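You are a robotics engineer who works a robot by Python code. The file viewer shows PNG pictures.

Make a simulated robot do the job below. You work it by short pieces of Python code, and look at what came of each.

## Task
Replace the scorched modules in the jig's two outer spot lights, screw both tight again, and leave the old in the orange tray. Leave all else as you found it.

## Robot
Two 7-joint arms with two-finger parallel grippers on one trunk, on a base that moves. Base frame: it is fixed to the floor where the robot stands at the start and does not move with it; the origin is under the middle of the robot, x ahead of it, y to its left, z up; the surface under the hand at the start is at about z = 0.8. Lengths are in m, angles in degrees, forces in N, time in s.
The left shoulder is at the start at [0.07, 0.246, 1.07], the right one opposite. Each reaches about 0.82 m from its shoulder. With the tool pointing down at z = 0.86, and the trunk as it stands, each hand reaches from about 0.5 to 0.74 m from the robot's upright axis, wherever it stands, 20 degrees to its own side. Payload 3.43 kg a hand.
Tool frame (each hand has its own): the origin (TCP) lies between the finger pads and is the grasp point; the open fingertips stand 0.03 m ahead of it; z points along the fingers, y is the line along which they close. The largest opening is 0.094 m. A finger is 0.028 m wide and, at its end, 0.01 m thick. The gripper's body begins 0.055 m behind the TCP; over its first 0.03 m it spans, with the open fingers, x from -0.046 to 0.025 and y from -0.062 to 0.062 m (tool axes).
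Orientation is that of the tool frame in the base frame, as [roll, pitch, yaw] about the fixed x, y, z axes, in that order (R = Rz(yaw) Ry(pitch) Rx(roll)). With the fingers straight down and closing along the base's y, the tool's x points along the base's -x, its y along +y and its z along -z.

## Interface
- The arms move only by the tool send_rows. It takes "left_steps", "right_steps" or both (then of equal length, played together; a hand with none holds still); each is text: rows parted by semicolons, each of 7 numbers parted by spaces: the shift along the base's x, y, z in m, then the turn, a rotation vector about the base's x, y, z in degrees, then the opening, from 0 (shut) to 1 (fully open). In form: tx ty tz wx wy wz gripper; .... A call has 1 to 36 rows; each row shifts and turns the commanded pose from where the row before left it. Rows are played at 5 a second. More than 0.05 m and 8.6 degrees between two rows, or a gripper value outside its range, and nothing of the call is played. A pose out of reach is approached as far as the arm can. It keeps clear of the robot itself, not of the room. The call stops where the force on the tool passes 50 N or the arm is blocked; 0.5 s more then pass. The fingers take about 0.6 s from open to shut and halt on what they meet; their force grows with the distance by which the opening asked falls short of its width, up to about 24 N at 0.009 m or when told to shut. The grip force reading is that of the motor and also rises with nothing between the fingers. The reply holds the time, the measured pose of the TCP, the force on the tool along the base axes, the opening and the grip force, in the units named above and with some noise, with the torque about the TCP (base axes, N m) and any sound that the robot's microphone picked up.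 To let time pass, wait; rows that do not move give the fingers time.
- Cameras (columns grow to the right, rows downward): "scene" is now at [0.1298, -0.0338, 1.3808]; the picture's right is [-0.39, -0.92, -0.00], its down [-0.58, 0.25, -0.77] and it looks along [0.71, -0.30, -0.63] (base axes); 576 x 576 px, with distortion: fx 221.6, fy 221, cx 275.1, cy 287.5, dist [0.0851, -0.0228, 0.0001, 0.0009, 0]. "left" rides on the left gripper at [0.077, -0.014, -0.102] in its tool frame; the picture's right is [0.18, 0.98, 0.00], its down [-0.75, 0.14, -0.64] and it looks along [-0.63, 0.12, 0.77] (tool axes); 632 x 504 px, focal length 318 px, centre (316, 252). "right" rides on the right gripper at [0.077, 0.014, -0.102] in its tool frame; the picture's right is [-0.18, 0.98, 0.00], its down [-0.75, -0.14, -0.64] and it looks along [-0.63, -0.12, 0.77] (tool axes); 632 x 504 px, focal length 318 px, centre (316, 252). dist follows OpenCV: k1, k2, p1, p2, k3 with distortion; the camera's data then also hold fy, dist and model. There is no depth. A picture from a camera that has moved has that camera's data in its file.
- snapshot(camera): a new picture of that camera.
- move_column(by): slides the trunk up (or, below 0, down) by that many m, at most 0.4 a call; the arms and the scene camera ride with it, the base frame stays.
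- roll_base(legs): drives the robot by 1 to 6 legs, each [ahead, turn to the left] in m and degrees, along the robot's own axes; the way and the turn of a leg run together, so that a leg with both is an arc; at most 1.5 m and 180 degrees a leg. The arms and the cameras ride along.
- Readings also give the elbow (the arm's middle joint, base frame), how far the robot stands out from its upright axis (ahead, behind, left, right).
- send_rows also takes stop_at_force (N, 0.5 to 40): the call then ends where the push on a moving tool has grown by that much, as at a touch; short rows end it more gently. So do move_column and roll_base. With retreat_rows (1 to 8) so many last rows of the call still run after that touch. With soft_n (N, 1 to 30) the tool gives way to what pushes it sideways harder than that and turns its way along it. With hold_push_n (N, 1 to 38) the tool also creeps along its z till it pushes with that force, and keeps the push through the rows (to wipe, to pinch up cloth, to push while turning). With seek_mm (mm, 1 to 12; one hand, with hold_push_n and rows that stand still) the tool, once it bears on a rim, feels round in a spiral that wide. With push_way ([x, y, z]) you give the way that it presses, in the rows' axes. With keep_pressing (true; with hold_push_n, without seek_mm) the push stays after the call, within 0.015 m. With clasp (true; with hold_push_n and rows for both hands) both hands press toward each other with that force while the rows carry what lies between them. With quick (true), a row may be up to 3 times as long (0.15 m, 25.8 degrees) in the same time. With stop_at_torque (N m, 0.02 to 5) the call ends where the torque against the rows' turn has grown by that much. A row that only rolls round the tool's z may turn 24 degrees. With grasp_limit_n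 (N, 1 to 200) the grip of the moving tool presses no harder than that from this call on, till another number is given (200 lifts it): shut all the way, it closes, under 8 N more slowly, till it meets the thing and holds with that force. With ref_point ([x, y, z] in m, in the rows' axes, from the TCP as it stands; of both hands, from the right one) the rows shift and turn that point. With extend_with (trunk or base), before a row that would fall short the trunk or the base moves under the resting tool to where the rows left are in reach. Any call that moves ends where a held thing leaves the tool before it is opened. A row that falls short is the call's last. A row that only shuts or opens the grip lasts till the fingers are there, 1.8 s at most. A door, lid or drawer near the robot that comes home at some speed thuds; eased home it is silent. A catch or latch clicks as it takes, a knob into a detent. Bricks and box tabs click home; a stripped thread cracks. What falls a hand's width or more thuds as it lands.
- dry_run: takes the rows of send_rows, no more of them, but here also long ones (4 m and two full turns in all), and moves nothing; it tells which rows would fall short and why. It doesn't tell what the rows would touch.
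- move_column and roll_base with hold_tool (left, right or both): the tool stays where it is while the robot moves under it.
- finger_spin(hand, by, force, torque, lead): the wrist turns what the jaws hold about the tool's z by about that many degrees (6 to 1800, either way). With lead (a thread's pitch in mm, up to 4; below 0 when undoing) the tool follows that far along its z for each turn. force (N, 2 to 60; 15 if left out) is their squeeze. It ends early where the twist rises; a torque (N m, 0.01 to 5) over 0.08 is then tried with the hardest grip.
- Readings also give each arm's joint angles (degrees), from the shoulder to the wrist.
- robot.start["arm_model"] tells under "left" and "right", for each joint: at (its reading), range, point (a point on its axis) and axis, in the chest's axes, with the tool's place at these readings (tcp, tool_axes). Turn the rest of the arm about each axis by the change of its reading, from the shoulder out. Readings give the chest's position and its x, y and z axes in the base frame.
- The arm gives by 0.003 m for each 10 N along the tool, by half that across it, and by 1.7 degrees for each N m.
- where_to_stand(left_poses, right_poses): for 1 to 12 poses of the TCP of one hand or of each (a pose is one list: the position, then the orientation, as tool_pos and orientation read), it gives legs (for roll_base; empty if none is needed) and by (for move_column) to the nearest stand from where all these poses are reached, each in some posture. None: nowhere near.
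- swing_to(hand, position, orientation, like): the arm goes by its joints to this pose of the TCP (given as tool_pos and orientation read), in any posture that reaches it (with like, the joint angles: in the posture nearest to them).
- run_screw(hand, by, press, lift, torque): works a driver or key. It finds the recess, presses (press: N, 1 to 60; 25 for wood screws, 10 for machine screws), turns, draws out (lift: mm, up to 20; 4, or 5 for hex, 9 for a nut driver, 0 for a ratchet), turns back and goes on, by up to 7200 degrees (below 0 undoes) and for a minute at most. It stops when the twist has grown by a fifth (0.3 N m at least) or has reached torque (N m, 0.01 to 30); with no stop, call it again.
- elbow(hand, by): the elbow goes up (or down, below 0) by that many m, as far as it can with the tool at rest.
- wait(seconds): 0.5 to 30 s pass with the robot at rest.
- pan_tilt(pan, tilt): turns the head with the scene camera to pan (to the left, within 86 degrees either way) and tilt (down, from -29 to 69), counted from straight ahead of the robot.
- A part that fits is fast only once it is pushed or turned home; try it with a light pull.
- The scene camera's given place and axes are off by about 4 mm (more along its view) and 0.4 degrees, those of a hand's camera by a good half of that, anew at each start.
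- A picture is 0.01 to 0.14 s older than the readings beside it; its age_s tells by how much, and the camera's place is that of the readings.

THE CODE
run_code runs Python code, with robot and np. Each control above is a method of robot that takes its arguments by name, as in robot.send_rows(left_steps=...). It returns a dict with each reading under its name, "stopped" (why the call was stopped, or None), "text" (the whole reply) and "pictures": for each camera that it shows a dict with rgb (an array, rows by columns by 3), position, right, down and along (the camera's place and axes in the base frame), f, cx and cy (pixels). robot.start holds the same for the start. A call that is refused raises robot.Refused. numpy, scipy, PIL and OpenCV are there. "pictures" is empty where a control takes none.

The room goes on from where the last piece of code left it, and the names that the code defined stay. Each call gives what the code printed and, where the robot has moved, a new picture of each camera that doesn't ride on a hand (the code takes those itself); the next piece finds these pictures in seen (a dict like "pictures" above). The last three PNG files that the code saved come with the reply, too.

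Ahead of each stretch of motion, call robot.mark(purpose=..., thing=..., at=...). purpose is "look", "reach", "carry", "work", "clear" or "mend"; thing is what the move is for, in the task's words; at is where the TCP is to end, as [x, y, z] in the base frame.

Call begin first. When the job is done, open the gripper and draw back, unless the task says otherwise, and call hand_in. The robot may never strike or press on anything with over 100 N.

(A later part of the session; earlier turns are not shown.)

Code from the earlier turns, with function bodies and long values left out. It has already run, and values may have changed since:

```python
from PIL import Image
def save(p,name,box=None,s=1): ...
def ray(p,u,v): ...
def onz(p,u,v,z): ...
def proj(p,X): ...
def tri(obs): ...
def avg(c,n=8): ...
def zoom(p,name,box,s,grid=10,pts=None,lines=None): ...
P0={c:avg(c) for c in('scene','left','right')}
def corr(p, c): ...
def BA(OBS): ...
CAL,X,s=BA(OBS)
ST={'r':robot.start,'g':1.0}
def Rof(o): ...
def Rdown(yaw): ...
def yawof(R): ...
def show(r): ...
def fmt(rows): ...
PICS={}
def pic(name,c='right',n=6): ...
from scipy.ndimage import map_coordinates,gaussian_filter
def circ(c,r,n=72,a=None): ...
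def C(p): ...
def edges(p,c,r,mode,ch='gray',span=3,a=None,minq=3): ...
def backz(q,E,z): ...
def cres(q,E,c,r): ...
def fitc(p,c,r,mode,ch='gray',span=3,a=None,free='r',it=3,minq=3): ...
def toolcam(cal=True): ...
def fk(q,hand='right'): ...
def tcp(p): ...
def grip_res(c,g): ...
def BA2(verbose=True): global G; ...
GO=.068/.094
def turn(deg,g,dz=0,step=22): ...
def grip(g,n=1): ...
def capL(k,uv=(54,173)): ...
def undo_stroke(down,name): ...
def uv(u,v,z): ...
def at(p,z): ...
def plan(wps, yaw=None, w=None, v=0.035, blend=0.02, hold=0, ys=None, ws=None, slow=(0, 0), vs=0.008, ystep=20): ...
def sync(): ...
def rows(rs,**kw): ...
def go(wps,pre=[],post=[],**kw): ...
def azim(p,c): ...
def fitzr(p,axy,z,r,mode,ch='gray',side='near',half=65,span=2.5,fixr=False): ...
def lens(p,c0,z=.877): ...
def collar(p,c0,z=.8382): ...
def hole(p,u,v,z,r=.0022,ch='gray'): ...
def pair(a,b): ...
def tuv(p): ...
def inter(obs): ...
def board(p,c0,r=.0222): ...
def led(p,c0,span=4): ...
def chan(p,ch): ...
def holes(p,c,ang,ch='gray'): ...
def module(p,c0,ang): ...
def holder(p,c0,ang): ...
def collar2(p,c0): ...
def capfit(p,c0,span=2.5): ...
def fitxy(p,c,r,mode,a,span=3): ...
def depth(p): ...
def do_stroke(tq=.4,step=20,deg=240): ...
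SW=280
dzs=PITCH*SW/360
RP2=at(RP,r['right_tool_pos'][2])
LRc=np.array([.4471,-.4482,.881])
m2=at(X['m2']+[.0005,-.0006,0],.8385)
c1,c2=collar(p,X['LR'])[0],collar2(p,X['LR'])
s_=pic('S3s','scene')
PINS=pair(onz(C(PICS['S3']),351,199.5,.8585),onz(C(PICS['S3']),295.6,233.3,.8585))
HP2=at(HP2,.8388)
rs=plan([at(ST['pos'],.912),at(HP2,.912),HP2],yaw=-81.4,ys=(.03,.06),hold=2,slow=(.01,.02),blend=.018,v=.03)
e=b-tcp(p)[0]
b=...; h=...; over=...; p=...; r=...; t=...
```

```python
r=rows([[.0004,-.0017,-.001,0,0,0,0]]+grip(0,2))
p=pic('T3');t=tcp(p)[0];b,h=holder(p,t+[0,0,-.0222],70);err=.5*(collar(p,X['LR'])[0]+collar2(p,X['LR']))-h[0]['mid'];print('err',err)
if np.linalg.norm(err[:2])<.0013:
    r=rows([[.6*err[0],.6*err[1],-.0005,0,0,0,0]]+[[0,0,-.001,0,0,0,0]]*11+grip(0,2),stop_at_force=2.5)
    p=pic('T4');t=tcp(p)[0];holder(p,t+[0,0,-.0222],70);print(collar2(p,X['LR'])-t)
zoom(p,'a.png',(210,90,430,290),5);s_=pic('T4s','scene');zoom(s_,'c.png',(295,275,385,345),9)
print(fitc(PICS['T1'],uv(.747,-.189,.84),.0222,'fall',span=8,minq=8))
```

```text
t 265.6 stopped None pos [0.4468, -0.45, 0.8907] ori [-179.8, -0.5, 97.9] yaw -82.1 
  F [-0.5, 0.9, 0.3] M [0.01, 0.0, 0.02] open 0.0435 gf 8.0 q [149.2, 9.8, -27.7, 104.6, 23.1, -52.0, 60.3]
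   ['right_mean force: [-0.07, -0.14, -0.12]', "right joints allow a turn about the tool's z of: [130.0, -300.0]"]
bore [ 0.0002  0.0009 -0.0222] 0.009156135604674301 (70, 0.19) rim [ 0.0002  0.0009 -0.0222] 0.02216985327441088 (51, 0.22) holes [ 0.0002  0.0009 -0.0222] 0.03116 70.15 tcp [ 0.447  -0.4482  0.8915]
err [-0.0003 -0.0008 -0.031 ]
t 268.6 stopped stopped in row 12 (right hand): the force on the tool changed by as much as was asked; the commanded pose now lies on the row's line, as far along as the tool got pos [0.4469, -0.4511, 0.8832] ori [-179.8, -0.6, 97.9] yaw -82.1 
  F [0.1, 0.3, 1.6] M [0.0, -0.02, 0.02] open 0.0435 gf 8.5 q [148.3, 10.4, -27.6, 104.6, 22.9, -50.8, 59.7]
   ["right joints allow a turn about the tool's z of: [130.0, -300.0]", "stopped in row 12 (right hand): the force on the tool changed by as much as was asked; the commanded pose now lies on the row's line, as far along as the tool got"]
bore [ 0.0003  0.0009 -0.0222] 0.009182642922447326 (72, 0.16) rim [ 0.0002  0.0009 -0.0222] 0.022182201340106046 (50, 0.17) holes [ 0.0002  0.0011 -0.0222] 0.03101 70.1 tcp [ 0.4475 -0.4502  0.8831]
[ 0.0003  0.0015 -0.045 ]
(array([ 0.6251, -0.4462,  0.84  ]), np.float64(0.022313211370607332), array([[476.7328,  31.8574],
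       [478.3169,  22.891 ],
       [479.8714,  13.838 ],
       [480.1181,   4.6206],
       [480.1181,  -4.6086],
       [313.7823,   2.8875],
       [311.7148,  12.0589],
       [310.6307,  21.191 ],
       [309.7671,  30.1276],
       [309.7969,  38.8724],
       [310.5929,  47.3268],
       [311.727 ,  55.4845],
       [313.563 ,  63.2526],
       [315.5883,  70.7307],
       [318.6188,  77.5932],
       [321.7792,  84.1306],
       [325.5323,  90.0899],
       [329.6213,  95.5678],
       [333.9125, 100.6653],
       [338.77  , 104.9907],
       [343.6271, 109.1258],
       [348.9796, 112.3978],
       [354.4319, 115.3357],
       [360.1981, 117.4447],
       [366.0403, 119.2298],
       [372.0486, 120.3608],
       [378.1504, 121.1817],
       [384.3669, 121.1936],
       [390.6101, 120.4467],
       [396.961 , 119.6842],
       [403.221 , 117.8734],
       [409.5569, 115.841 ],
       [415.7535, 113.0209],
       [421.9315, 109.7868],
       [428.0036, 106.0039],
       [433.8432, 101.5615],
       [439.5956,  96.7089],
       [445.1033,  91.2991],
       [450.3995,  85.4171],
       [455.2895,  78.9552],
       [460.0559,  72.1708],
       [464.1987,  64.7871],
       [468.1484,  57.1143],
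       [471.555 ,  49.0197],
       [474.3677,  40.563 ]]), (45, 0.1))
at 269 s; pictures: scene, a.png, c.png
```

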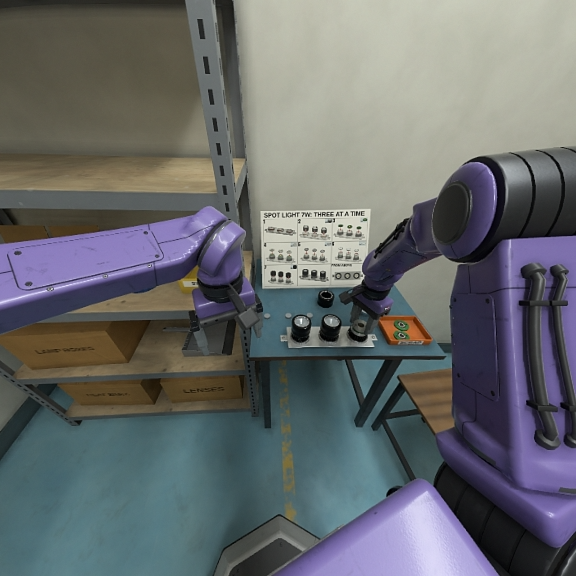

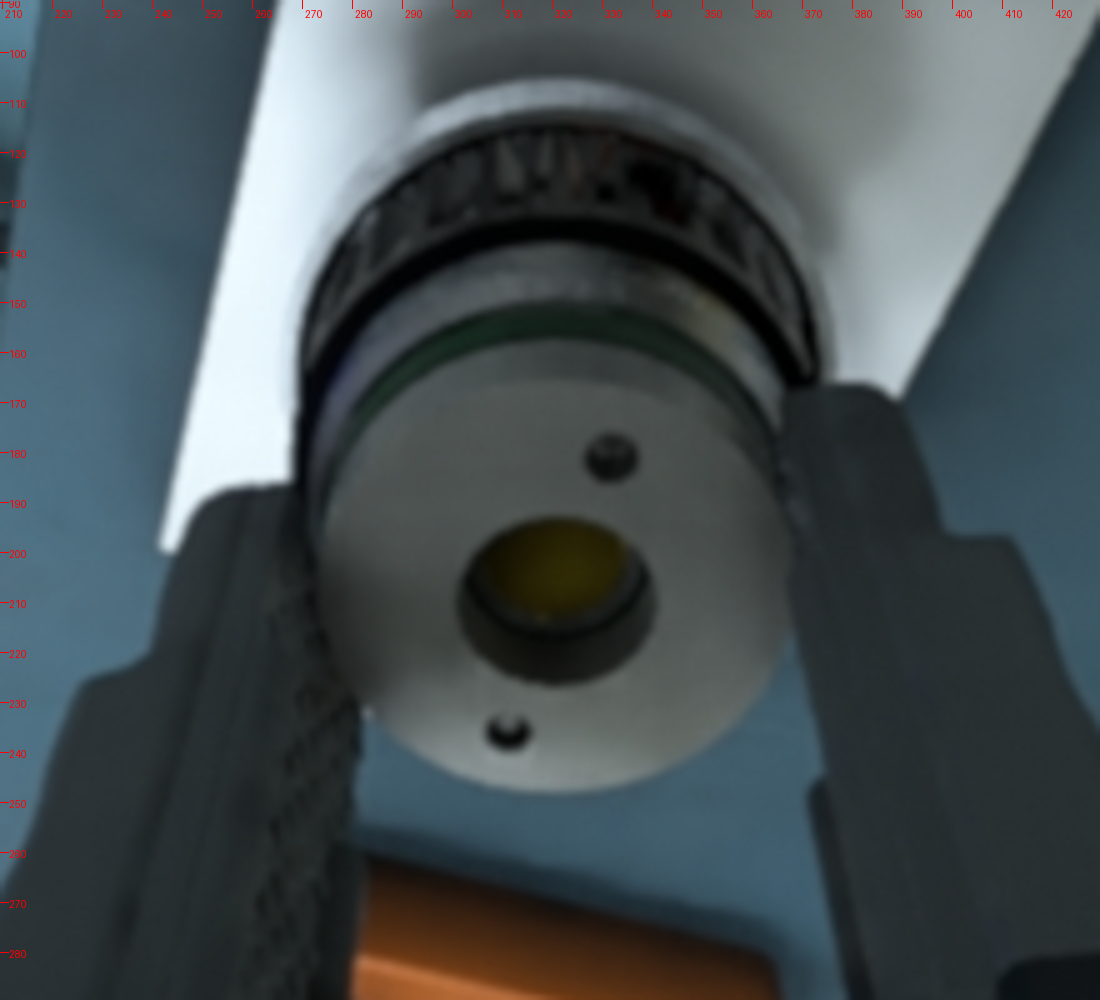

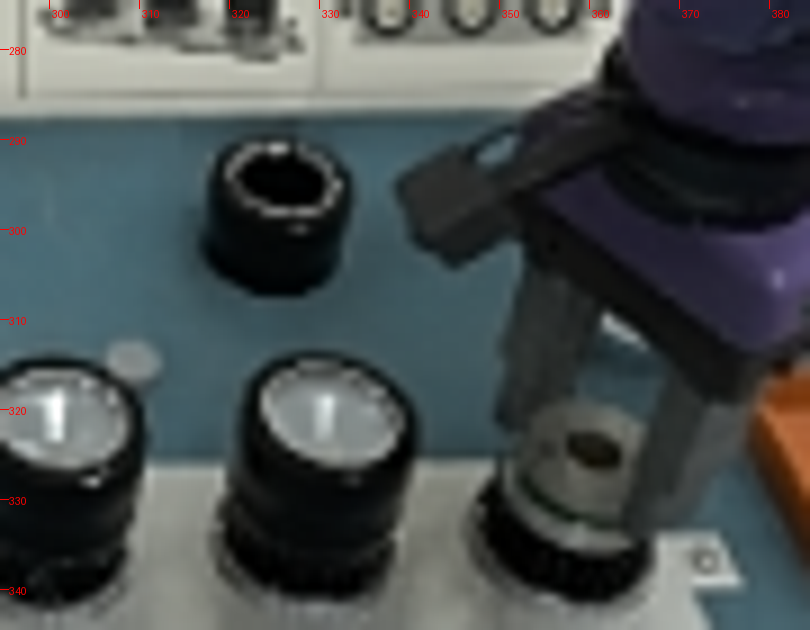

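```python
ST['pos']=np.array([.4473,-.4503,.883]);ST['yaw']=-82.0
robot.mark(purpose='clear',thing="right spot light's holder",at=list(at(LRc,.91)))
rows(grip(.058/.094))
RP2=at(RP2,.8385)
robot.mark(purpose='reach',thing="right spot light's reflector and lens",at=list(RP2))
r=go([at(ST['pos'],.912),at(RP2,.912),RP2],yaw=-21.4,ys=(.02,.05),hold=2,slow=(.01,.02),blend=.025,v=.035)
p=pic('U1');t=tcp(p)[0];c,rr,E,st=lens(p,t,.8215);e=c-t;print(e,rr,st,t);save(p,'b.png',s=1.3);s_=pic('U1s','scene');zoom(s_,'c.png',(295,275,385,345),9)
if np.linalg.norm(e[:2])<.002 and st[0]>35:
    rows([[.7*e[0],.7*e[1],0,0,0,0,ST['g']]]*int(np.linalg.norm(e[:2])>.001)+grip(0,3),grasp_limit_n=7)
    over=np.array([.4473,-.449,.902])
    robot.mark(purpose='carry',thing="right spot light's reflector and lens",at=list(at(over,.894)))
    r=go([at(RP2,.92),at(over,.92),over],v=.03,slow=(.006,.01),vs=.006,hold=3,blend=.025)
    p=pic('U2');t=tcp(p)[0];c,rr,E,st=lens(p,t,t[2]+e[2]);print(c-t,rr,st,t);print('err',collar(p,X['LR'])[0]-c,collar2(p,X['LR'])-c)
    print('holder bottom',fitxy(p,at(collar(p,X['LR'])[0],.8525),.022,'fall',148.6+np.arange(-60,61,3),2.5)[0]-c)
    for k in('C3','L3','P2'):
        q=PICS[k];cq=lens(q,tcp(q)[0],.877)[0];print(k,fitxy(q,at(cq,.8525),.022,'fall',148.6+np.arange(-60,61,3),2.5)[0]-cq)
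zoom(p,'a.png',(210,90,430,290),5,pts=E)
```

```text
t 269.1 stopped None pos [0.4471, -0.4512, 0.8829] ori [-179.8, -0.6, 97.9] yaw -82.1 
  F [0.3, 0.1, 0.6] M [-0.02, 0.0, -0.02] open 0.0581 gf 0.1 q [148.2, 10.4, -27.6, 104.5, 22.9, -50.8, 59.7]
   ['right_mean force: [-0.39, 0.13, 0.42]', "right joints allow a turn about the tool's z of: [130.0, -300.0]"]
t 272.4 stopped None pos [0.5257, -0.5509, 0.8379] ori [-180.0, -0.2, 158.4] yaw -21.6 
  F [-0.3, 1.0, 0.2] M [0.0, -0.01, -0.02] open 0.0581 gf 0.0 q [128.5, 32.7, -13.6, 67.8, 7.1, -64.3, 10.7]
   ['right_mean force: [-0.08, -0.27, -0.27]', "right joints allow a turn about the tool's z of: [180.0, -210.0]"]
[-0.0001 -0.0002 -0.0165] 0.023662807358828458 (43, 0.06) [ 0.5262 -0.5505  0.838 ]
t 274.6 stopped None pos [0.5254, -0.5512, 0.8377] ori [-180.0, -0.2, 158.4] yaw -21.6 
  F [0.5, 0.8, 0.8] M [0.02, 0.01, -0.01] open 0.0459 gf 6.0 q [128.5, 32.8, -13.6, 67.8, 7.1, -64.3, 10.7]
   ['right_mean force: [-0.1, -0.15, 0.03]', "right joints allow a turn about the tool's z of: [180.0, -210.0]"]
t 277.7 stopped None pos [0.4457, -0.4506, 0.9026] ori [-180.0, -0.2, 158.4] yaw -21.6 
  F [0.2, 0.2, 1.5] M [0.0, 0.01, 0.01] open 0.0459 gf 6.5 q [155.7, 19.8, -21.6, 104.8, 3.1, -53.6, 15.5]
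   ['right_mean force: [0.0, 0.2, -0.16]', "right joints allow a turn about the tool's z of: [190.0, -240.0]"]
[ 0.001  -0.0003 -0.0165] 0.023771723875916802 (43, 0.09) [ 0.4462 -0.4481  0.9016]
err [-0.0013  0.0014 -0.0469] [-0.0015  0.0015 -0.0462]
holder bottom [-0.0017  0.0013 -0.0326]
C3 [-0.0009 -0.     -0.0245]
L3 [ 0.0004  0.0007 -0.0245]
P2 [-0.0014 -0.0004 -0.0245]
at 278 s; pictures: scene, b.png, c.png, a.png
```

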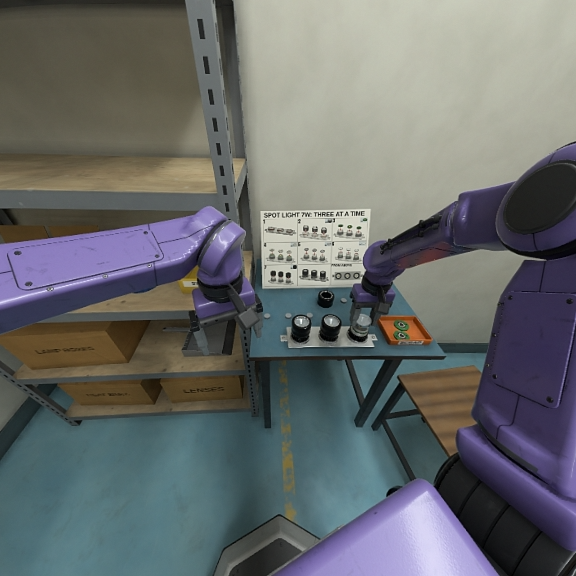

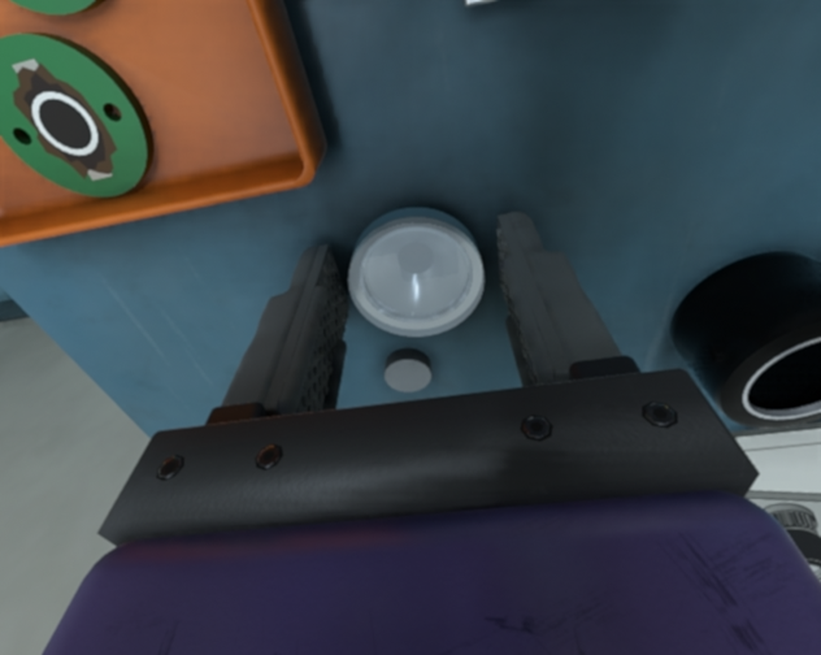

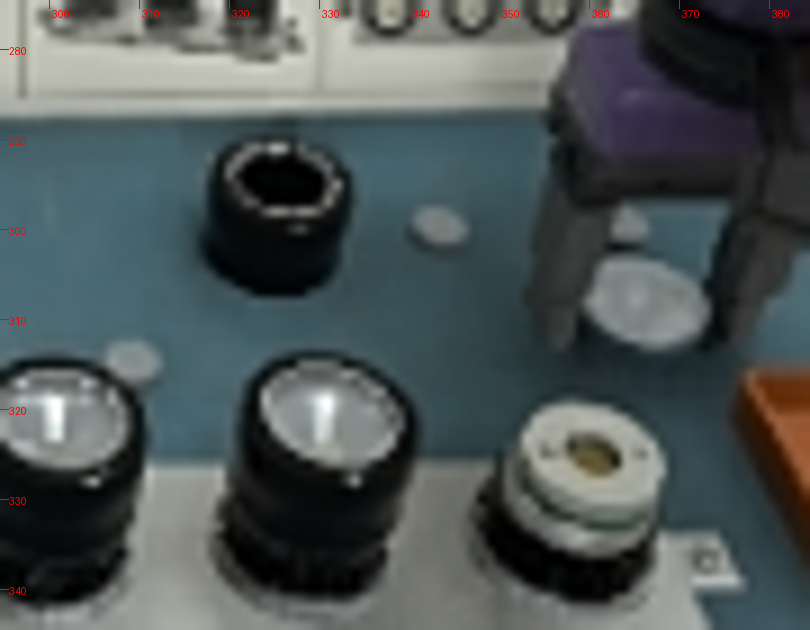

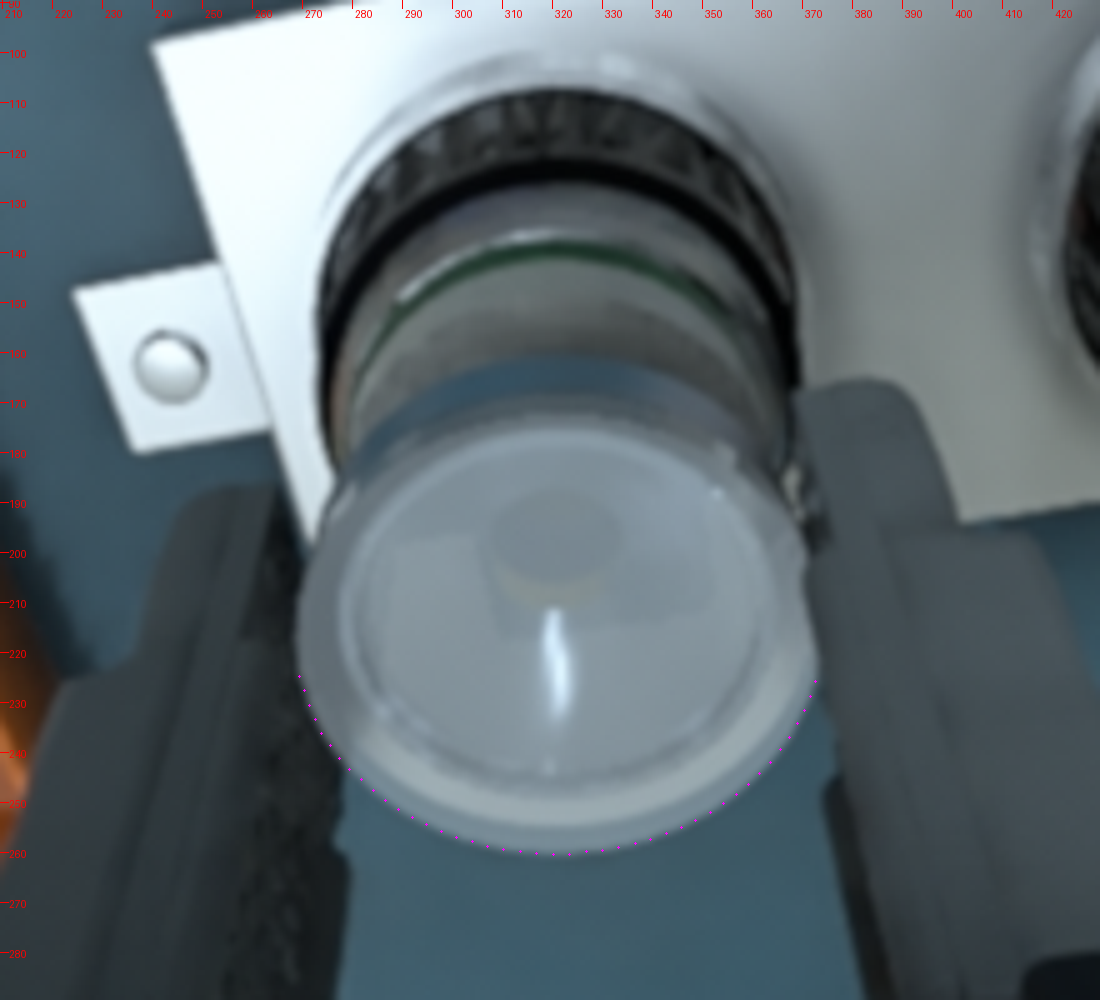

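```python
r=rows([[-.0009,.0011,-.0015,0,0,0,0]]+[[0,0,-.001,0,0,0,0]]*10+grip(0,2),stop_at_force=2.2)
p=pic('U3');t=tcp(p)[0];c,rr,E,st=lens(p,t,t[2]-.0165);print(c-t,rr,st,t);print('err',collar(p,X['LR'])[0]-c,collar2(p,X['LR'])-c)
zoom(p,'a.png',(210,90,430,290),5);s_=pic('U3s','scene');zoom(s_,'c.png',(295,275,385,345),9)
CAP3=np.array([.6252,-.4468,.8395]);d=CAP3-ST['pos']
for y in(60,80,98):print(y,robot.dry_run(right_steps=fmt([[0,0,.04,0,0,0,.8],[d[0],d[1],0,0,0,y-ST['yaw'],.8],[0,0,d[2]-.04,0,0,0,.8]]))['text'])
print(tuv(onz(C(PICS['Q4']),500,282,.8)))
```

```text
t 280.7 stopped stopped in row 12 (right hand): the force on the tool changed by as much as was asked; the commanded pose now lies on the row's line, as far along as the tool got pos [0.4467, -0.4481, 0.8913] ori [179.9, -0.2, 158.4] yaw -21.6 
  F [-0.3, -0.7, 0.4] M [-0.02, 0.0, -0.01] open 0.0459 gf 6.3 q [154.5, 20.1, -21.3, 105.0, 2.7, -51.9, 15.1]
   ["right joints allow a turn about the tool's z of: [190.0, -240.0]", "stopped in row 12 (right hand): the force on the tool changed by as much as was asked; the commanded pose now lies on the row's line, as far along as the tool got"]
[ 0.001  -0.0001 -0.0165] 0.023784244210808433 (43, 0.09) [ 0.4468 -0.4474  0.8929]
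err [-0.0008  0.0002 -0.0382] [-0.0013  0.0004 -0.0366]
60 every row is in reach
80 every row is in reach
98 every row is in reach
[ 0.8364 -0.1577  0.8   ]
at 281 s; pictures: scene, a.png, c.png
```

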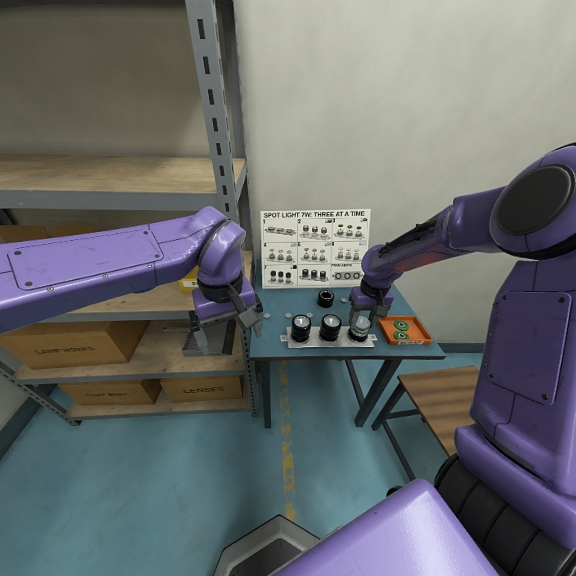

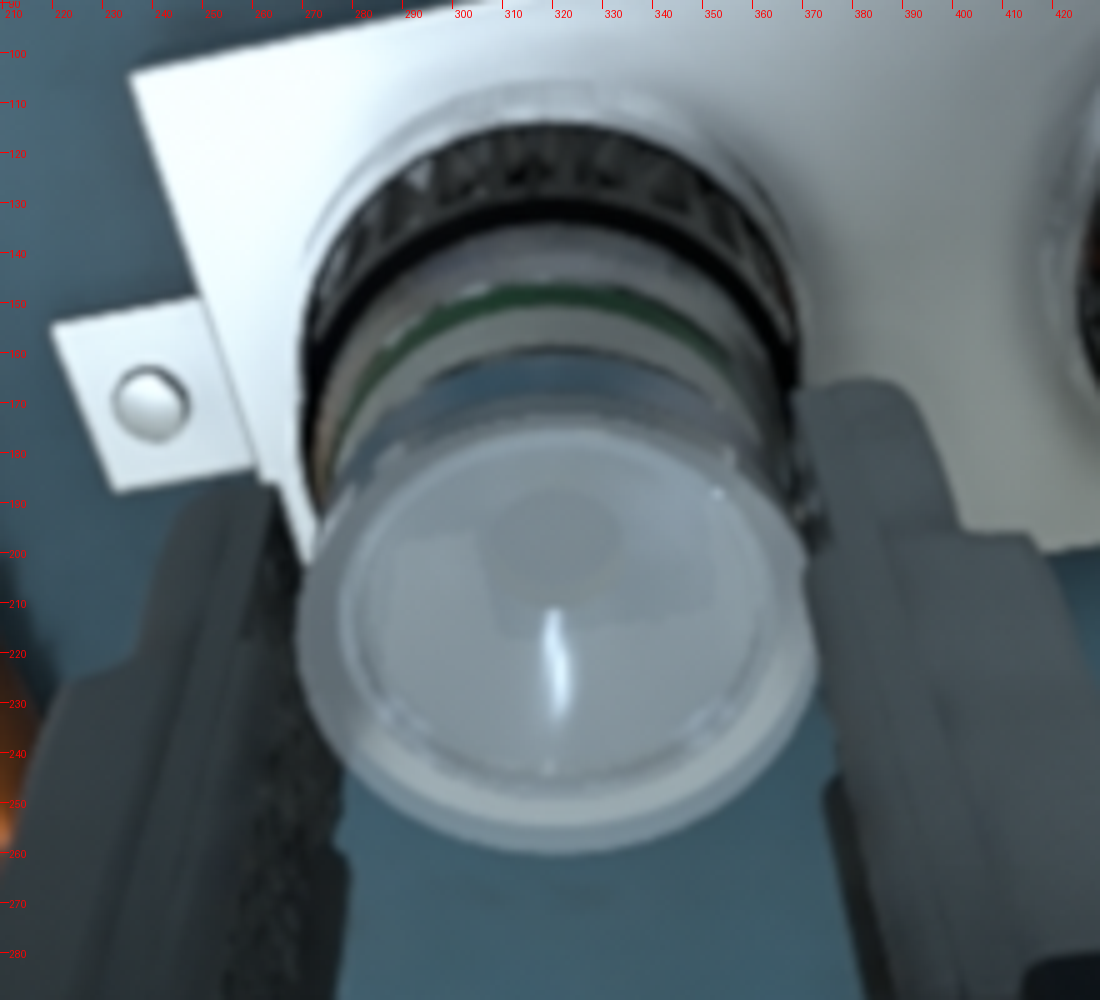

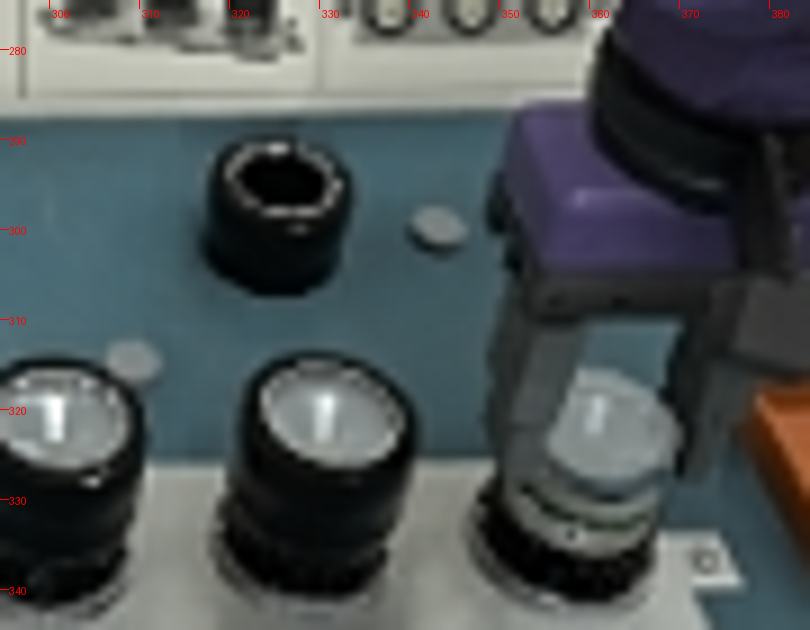

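```python
ST['pos']=np.array([.4464,-.4479,.892]);ST['yaw']=-21.4
robot.mark(purpose='clear',thing="right spot light's reflector and lens",at=list(at(LRc,.93)))
rows(grip(.06/.094))
robot.mark(purpose='reach',thing="right spot light's cap",at=list(CAP3))
r=go([at(ST['pos'],.94),at(CAP3,.925),CAP3],yaw=68.6,w=.076,ys=(.03,.05),hold=2,slow=(.015,.03),blend=.03,v=.04,vs=.01)
p=pic('V1');t=tcp(p)[0];c,st=capfit(p,at(t,.84),5);e=c-t;print(e,st,t);save(p,'b.png',s=1.3);s_=pic('V1s','scene');zoom(s_,'c.png',(295,275,385,345),9)
if np.linalg.norm(e[:2])<.0025 and st[0]>60:
    rows([[.7*e[0],.7*e[1],0,0,0,0,ST['g']]]*int(np.linalg.norm(e[:2])>.001)+grip(0,3),grasp_limit_n=20)
    over=np.array([.4469,-.4487,.923])
    robot.mark(purpose='carry',thing="right spot light's cap",at=list(at(over,.885)))
    r=go([at(CAP3,.95),at(over,.95),over],yaw=200,ys=(.085,.008),v=.04,slow=(.005,.008),hold=3,blend=.03)
    p=pic('V2');t,Rt=tcp(p);c,st=capfit(p,t);cb=c+Rt.apply([0,0,.04]);print(c-t,st,t,Rt.as_euler('xyz',degrees=True));print('err',collar(p,X['LR']),collar(p,X['LR'])[0]-cb,collar2(p,X['LR'])-cb)
    print('lens ring',fitxy(p,at(t,.8755),.018,'ridge',190+np.arange(-35,36,3))[0]-cb)
zoom(p,'a.png',(210,70,430,300),4)
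```

```text
t 281.3 stopped None pos [0.4468, -0.4483, 0.891] ori [179.9, -0.2, 158.4] yaw -21.6 
  F [0.0, 0.7, -0.2] M [0.0, 0.02, -0.02] open 0.0598 gf 0.0 q [154.4, 20.2, -21.3, 105.0, 2.7, -51.9, 15.1]
   ['right_mean force: [0.2, 0.27, 0.33]', "right joints allow a turn about the tool's z of: [190.0, -240.0]"]
t 285.4 stopped None pos [0.6257, -0.4484, 0.8401] ori [-179.8, -0.3, -111.4] yaw 68.6 
  F [0.2, 0.0, -0.2] M [0.0, 0.01, 0.03] open 0.0752 gf 0.1 q [113.4, 29.1, 13.8, 49.8, -5.4, -76.7, -56.6]
   ['right_mean force: [0.11, 0.07, -0.11]', "right joints allow a turn about the tool's z of: [250.0, -130.0]"]
[-0.001   0.0007  0.0008] (72, 0.1) [ 0.6258 -0.4466  0.8385]
t 286.7 stopped None pos [0.6253, -0.4479, 0.8401] ori [-179.8, -0.3, -111.4] yaw 68.6 
  F [0.0, -0.8, -0.6] M [0.03, -0.02, 0.02] open 0.0587 gf 18.4 q [113.6, 29.1, 13.7, 50.1, -5.5, -76.5, -56.6]
   ['right_mean force: [0.21, -0.03, -0.01]', "right joints allow a turn about the tool's z of: [250.0, -130.0]"]
t 291.8 stopped None pos [0.4477, -0.4498, 0.9225] ori [180.0, -0.1, 19.6] yaw -160.4 
  F [-0.1, -0.1, -1.0] M [-0.01, 0.02, -0.03] open 0.0587 gf 18.5 q [151.1, 81.2, 31.0, 104.5, -47.1, -109.0, -145.6]
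   ['right_mean force: [0.19, 0.12, -0.3]', "right joints allow a turn about the tool's z of: [360.0, -20.0]"]
[ 0.0007 -0.0003  0.0013] (72, 0.14) [ 0.4481 -0.4494  0.9238] [179.9427  -0.2072  19.4717]
err (array([ 0.4467, -0.4494,  0.8382]), 44, np.float64(0.32292563041608535)) [-0.0022  0.0003 -0.0469] [-0.0025  0.0002 -0.0479]
lens ring [-0.0024  0.0013 -0.0096]
at 292 s; pictures: scene, b.png, c.png, a.png
```

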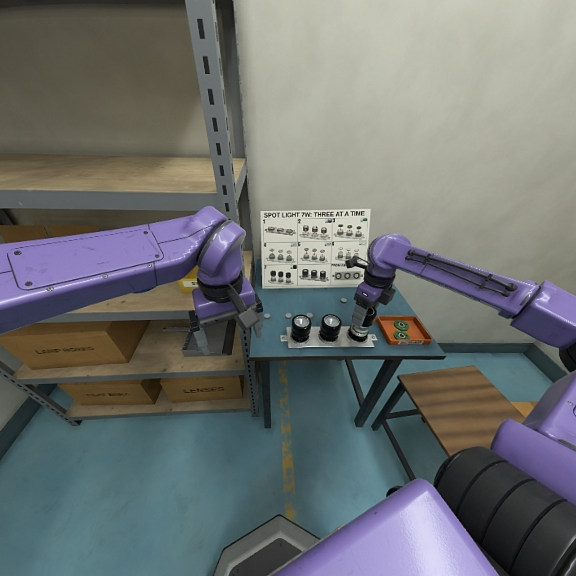

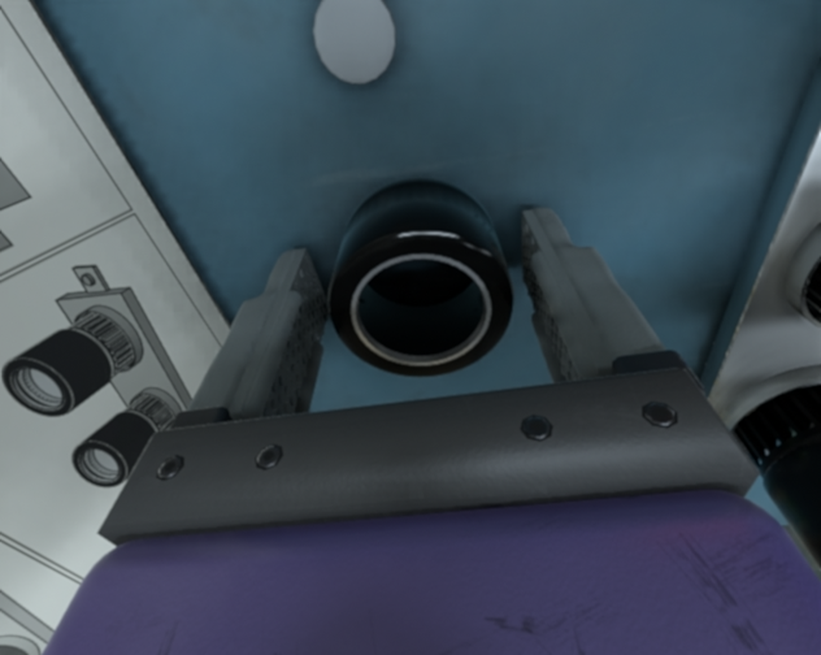

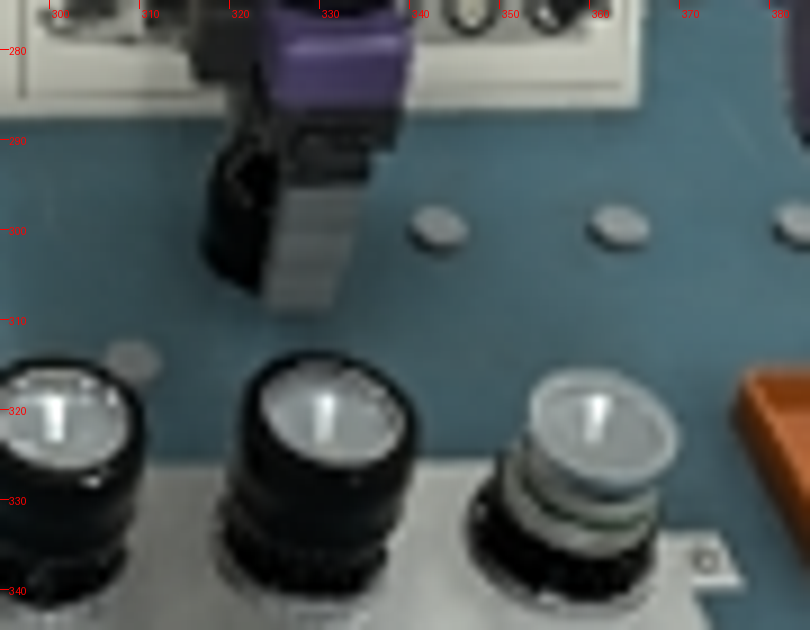

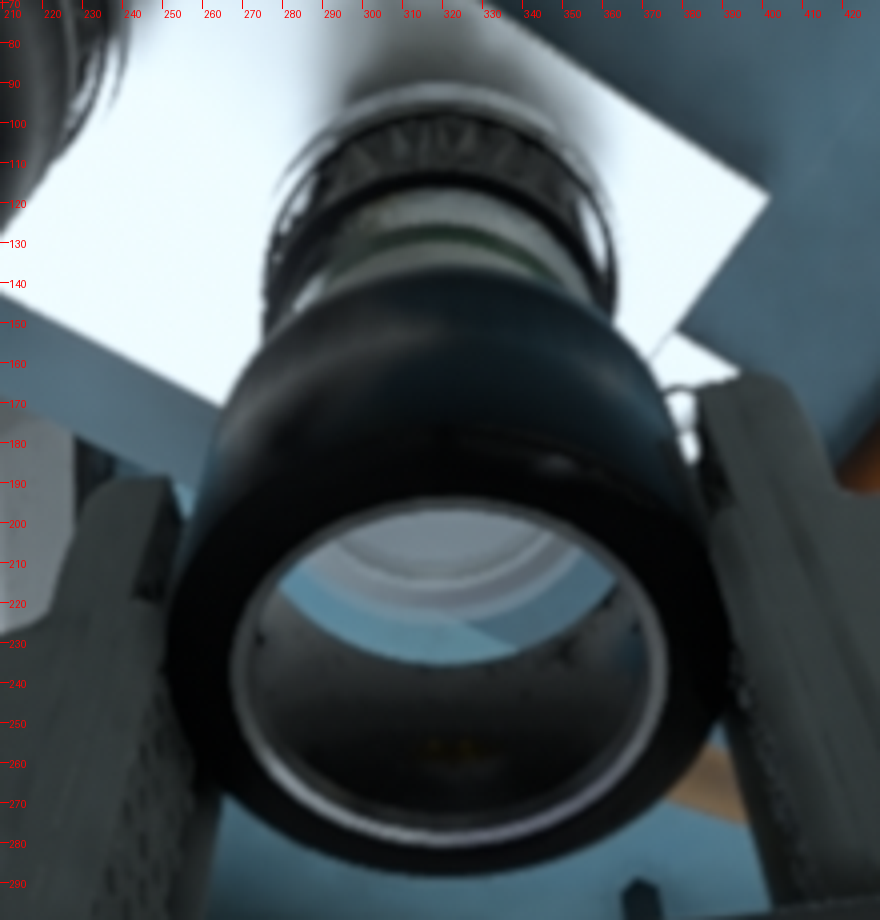

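```python
r=rows([[-.0017,.0006,-.002,0,0,0,0]]+grip(0,2))
p=pic('V3');t,Rt=tcp(p);c,st=capfit(p,t+[0,0,.001]);cb=c+Rt.apply([0,0,.04]);err=.5*(collar(p,X['LR'])[0]+collar2(p,X['LR']))-cb;print(st,'err',err,fitxy(p,at(t,.8755),.018,'ridge',190+np.arange(-35,36,3))[0]-cb)
if np.linalg.norm(err[:2])<.0016:
    CXY=ST['pos']+.5*at(err,0)
    r=rows([[.5*err[0],.5*err[1],-.002,0,0,0,0]]+[[0,0,-.003,0,0,0,0]]*10+[[0,0,-.0015,0,0,0,0]]*6+grip(0,2),stop_at_force=2.5)
    p=pic('V4');t=tcp(p)[0];print(t,depth(p),CXY)
zoom(p,'a.png',(220,90,420,300),4)
```

```text
t 292.5 stopped None pos [0.4456, -0.4497, 0.9207] ori [180.0, -0.1, 19.6] yaw -160.4 
  F [-0.6, -0.1, 0.0] M [-0.01, -0.01, -0.01] open 0.0587 gf 19.1 q [151.1, 81.7, 30.8, 105.0, -47.5, -109.1, -145.4]
   ['right_mean force: [-0.11, -0.12, -0.24]', "right joints allow a turn about the tool's z of: [360.0, -20.0]"]
(71, 0.15) err [-0.0005 -0.0002 -0.045 ] [-0.0005  0.0005 -0.0072]
t 296.1 stopped stopped in row 16 (right hand): the force on the tool changed by as much as was asked; the commanded pose now lies on the row's line, as far along as the tool got pos [0.4458, -0.4483, 0.8838] ori [179.9, -0.2, 19.5] yaw -160.5 
  F [2.5, -0.5, -1.4] M [-0.05, -0.12, -0.02] open 0.0587 gf 18.7 q [147.6, 82.5, 29.3, 105.8, -53.1, -102.4, -148.2]
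   ["right joints allow a turn about the tool's z of: [360.0, -20.0]", "stopped in row 16 (right hand): the force on the tool changed by as much as was asked; the commanded pose now lies on the row's line, as far along as the tool got"]
[ 0.4461 -0.4476  0.8853] (array([ 0.0004, -0.0004,  0.001 ]), (71, 0.09), (4.9, 0.0107)) [ 0.4449 -0.4482  0.921 ]
at 296 s; pictures: scene, a.png
```

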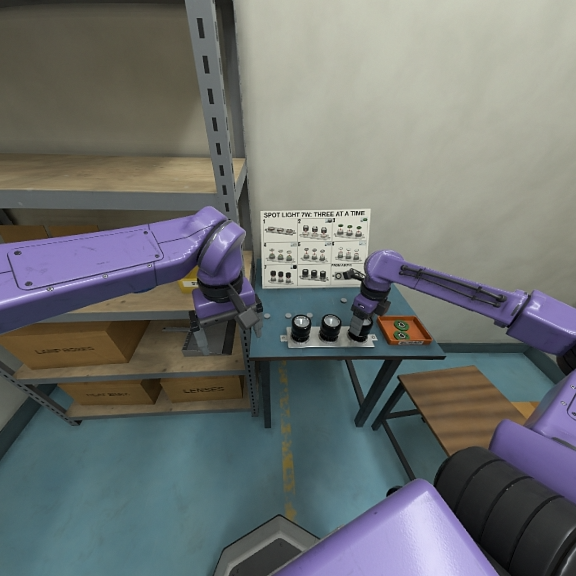

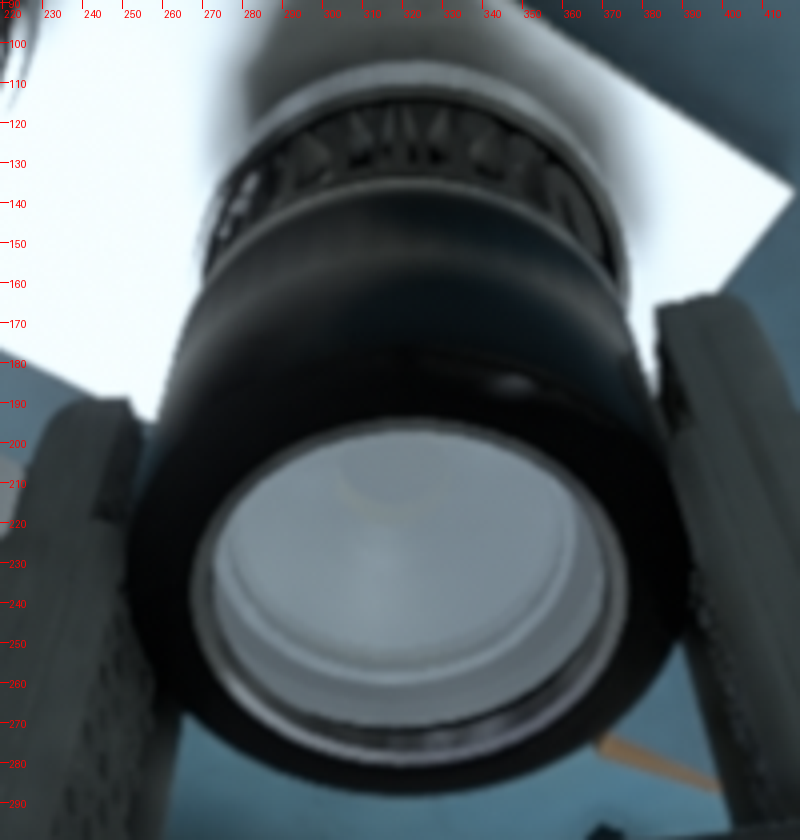

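```python
ST['pos']=at(CXY,.8838);ST['yaw']=200.
robot.mark(purpose='work',thing="right spot light's cap",at=list(at(LRc,.879)))
r=rows([[.0012,-.0004,-.0008,0,0,0,0]]+turn(-SW,0,-dzs,step=20)+grip(0,2),stop_at_torque=.4,grasp_limit_n=20)
p=pic('W1');print(depth(p))
if not r['stopped']:
    r=rows(grip(GO)+turn(SW,GO,.0015,step=23.5)+grip(0)+[[0,0,-.0012,0,0,0,0]]+turn(-SW,0,-dzs,step=20)+grip(0,2),stop_at_torque=.4,grasp_limit_n=20)
    p=pic('W2');print(depth(p))
zoom(p,'a.png',(220,90,420,300),4)
```

```text
t 299.7 stopped None pos [0.4471, -0.4493, 0.8831] ori [-179.9, 0.1, 100.0] yaw -80.0 
  F [2.5, -1.7, 0.6] M [-0.04, -0.11, 0.05] open 0.0587 gf 18.3 q [153.6, 79.3, 20.9, 105.3, -52.3, -98.5, 129.1]
   ['right_mean force: [1.5, -1.36, 1.06]', "right joints allow a turn about the tool's z of: [130.0, -300.0]"]
(array([0.0004, 0.0007, 0.0014]), (72, 0.13), (7.6, 0.011))
t 307.2 stopped None pos [0.447, -0.4494, 0.8832] ori [179.8, 0.0, 99.4] yaw -80.6 
  F [2.1, -0.4, 3.7] M [0.02, -0.06, 0.05] open 0.058 gf 19.0 q [154.5, 79.4, 20.2, 105.4, -52.3, -98.3, 129.6]
   ['right_mean force: [2.12, -0.71, 3.31]', "right joints allow a turn about the tool's z of: [130.0, -300.0]"]
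(array([0.0005, 0.0006, 0.0001]), (72, 0.16), (7.0, 0.0099))
at 307 s; pictures: scene, a.png
```

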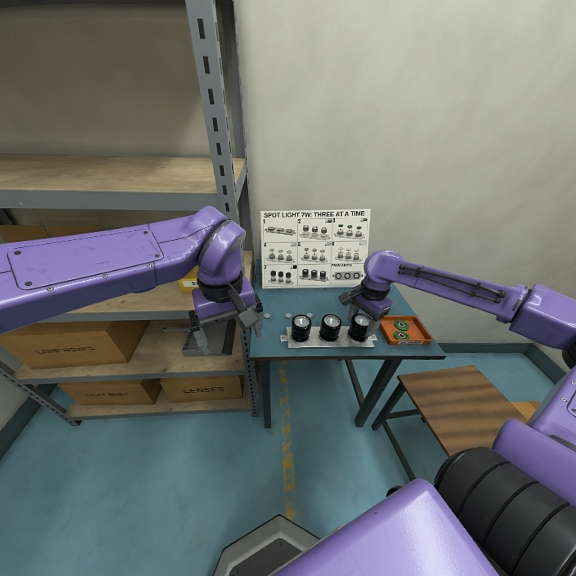

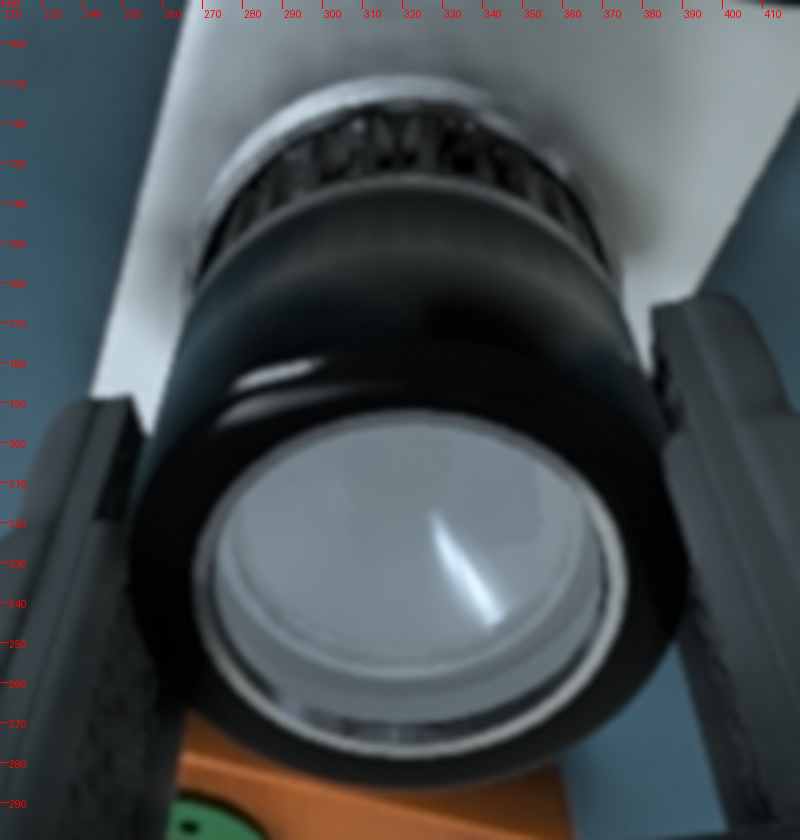

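```python
r=rows(grip(GO)+turn(SW,GO,.001,step=23.5)+grip(0)+[[.0004,-.0001,-.001,0,0,0,0]]+turn(-SW,0,-dzs,step=20),stop_at_torque=.4,grasp_limit_n=20)
p=pic('W3');print(depth(p))
if not r['stopped']:
    rs=grip(GO)+turn(SW,GO,.001,step=23.5)+grip(0)+[[0,0,-.001,0,0,0,0]]+turn(-210,0,-.0009,step=19.2)+turn(-70,0,-.0003,step=7)
    r=rows(rs,stop_at_torque=.5,grasp_limit_n=200)
    p=pic('W4');print(depth(p))
zoom(p,'a.png',(220,90,420,300),4)
```

```text
t 315.1 stopped None pos [0.4461, -0.4493, 0.8826] ori [179.8, -0.2, 99.5] yaw -80.5 
  F [3.4, 0.1, 2.3] M [-0.04, -0.18, 0.07] open 0.0585 gf 19.1 q [155.3, 78.4, 18.5, 105.0, -51.8, -97.0, 128.6]
   ["right joints allow a turn about the tool's z of: [130.0, -300.0]"]
(array([0.0005, 0.0007, 0.0002]), (72, 0.12), (8.5, 0.0089))
t 323.2 stopped stopped in row 33 (right hand): the torque grew by the amount asked; the commanded pose is now the measured one pos [0.4479, -0.4496, 0.881] ori [-180.0, -0.5, 134.3] yaw -45.7 
  F [0.6, 0.5, 0.9] M [-0.01, 0.02, -0.14] open 0.0586 gf 23.9 q [151.1, 79.9, 23.5, 104.8, -52.0, -99.1, 94.9]
   ["right joints allow a turn about the tool's z of: [170.0, -270.0]", 'stopped in row 33 (right hand): the torque grew by the amount asked; the commanded pose is now the measured one']
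(array([0.0003, 0.0005, 0.0007]), (72, 0.1), (10.1, 0.008))
at 323 s; pictures: scene, a.png
```

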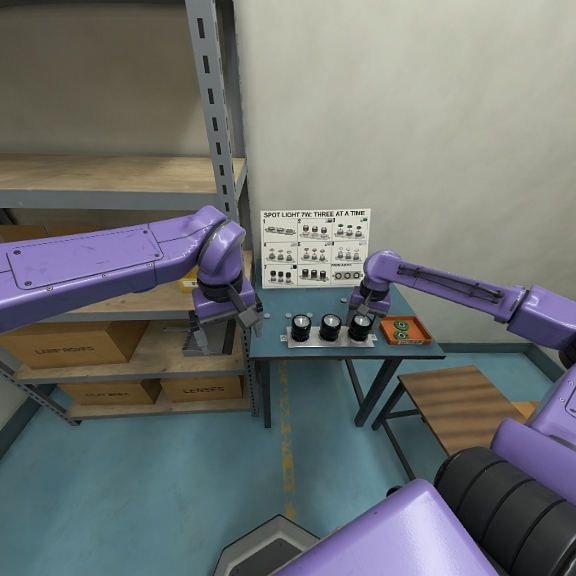

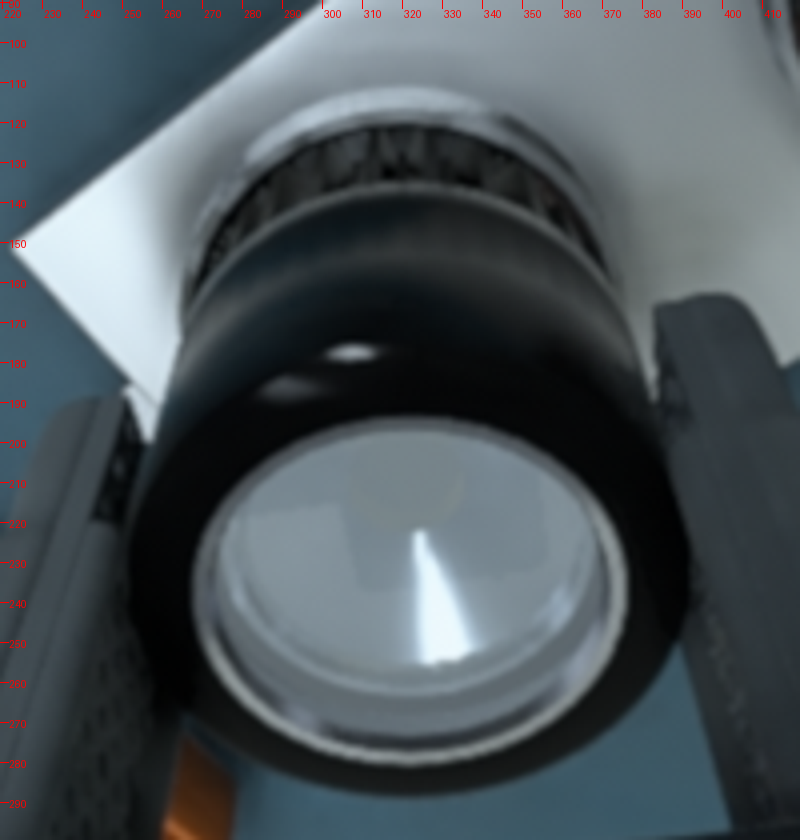

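```python
r=rows([[0,0,-.001,0,0,0,0]]+turn(-15,0,0,step=1.5)+grip(0,2),stop_at_torque=.8)
assert r['stopped'] and 'torque' in r['stopped']
END=np.array([.41,-.42,1.0])
robot.mark(purpose='clear',thing="right spot light's cap",at=list(END))
rows(grip(.072/.094))
r=go([at(ST['pos'],.95),END],w=.094,ws=(.05,0),yaw=-21.4,ys=(.05,0),slow=(.02,0),vs=.01,hold=2)
p=pic('Z1');save(p,'a.png',s=2)
for k in('LL','LM','LR'):
    c,rr,E,st=fitc(p,X[k],.0223,'fall',span=4,minq=8);print(k,c-X[k],rr,st)
s_=pic('Z1s','scene');zoom(s_,'c.png',(245,270,450,365),6);zoom(P0['scene'],'b.png',(245,270,450,365),6)
```

```text
t 327.4 stopped None pos [0.448, -0.4498, 0.8807] ori [179.9, -0.6, 120.7] yaw -59.3 
  F [0.3, 0.2, 0.5] M [0.04, -0.02, 0.75] open 0.0584 gf 23.6 q [153.1, 79.4, 21.2, 104.9, -51.9, -98.2, 107.9]
   ['right_mean force: [0.5, 0.19, 0.69]', "right joints allow a turn about the tool's z of: [150.0, -280.0]"]
Traceback (most recent call last):
  File "code73", line 3, in <module>
    assert r['stopped'] and 'torque' in r['stopped']
           ^^^^^^^^^^^^^^^^^^^^^^^^^^^^^^^^^^^^^^^^^
AssertionError
at 327 s; pictures: scene
```

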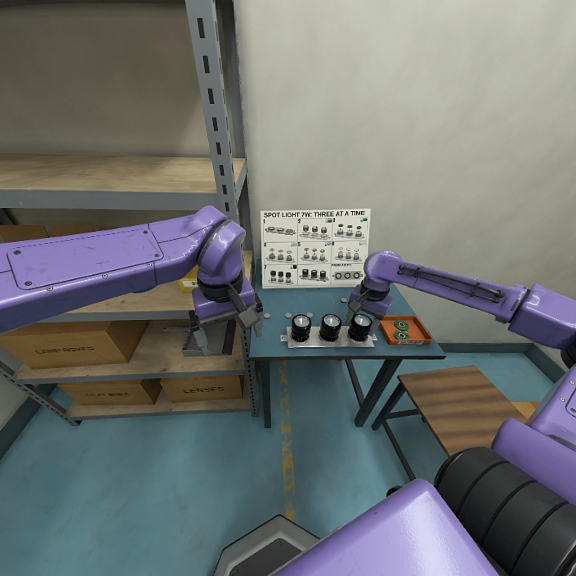

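```python
p=pic('W5');print(depth(p),tcp(p)[0])
def unwrap(p):
    c=depth(p)[0]+tcp(p)[0];a=np.arange(60,190,.125);out=[]
    for z in np.arange(.846,.808,-.0002):
        U=proj(C(p),circ(at(c,z),.0285,a=a));out.append(np.stack([map_coordinates(p['rgb'][...,k].astype(float),U[:,::-1].T,order=1) for k in range(3)],-1))
    return (255*(np.array(out)/255)**.5).astype(np.uint8)
Image.fromarray(np.vstack([unwrap(PICS[k]) for k in('O1','W3','W4','W5')])).save('b.png');zoom(p,'a.png',(220,90,420,300),4)
```

```text
(array([0.0003, 0.0006, 0.0011]), (72, 0.12), (9.8, 0.0079)) [ 0.4471 -0.4482  0.8813]
at 327 s; pictures: b.png, a.png
```

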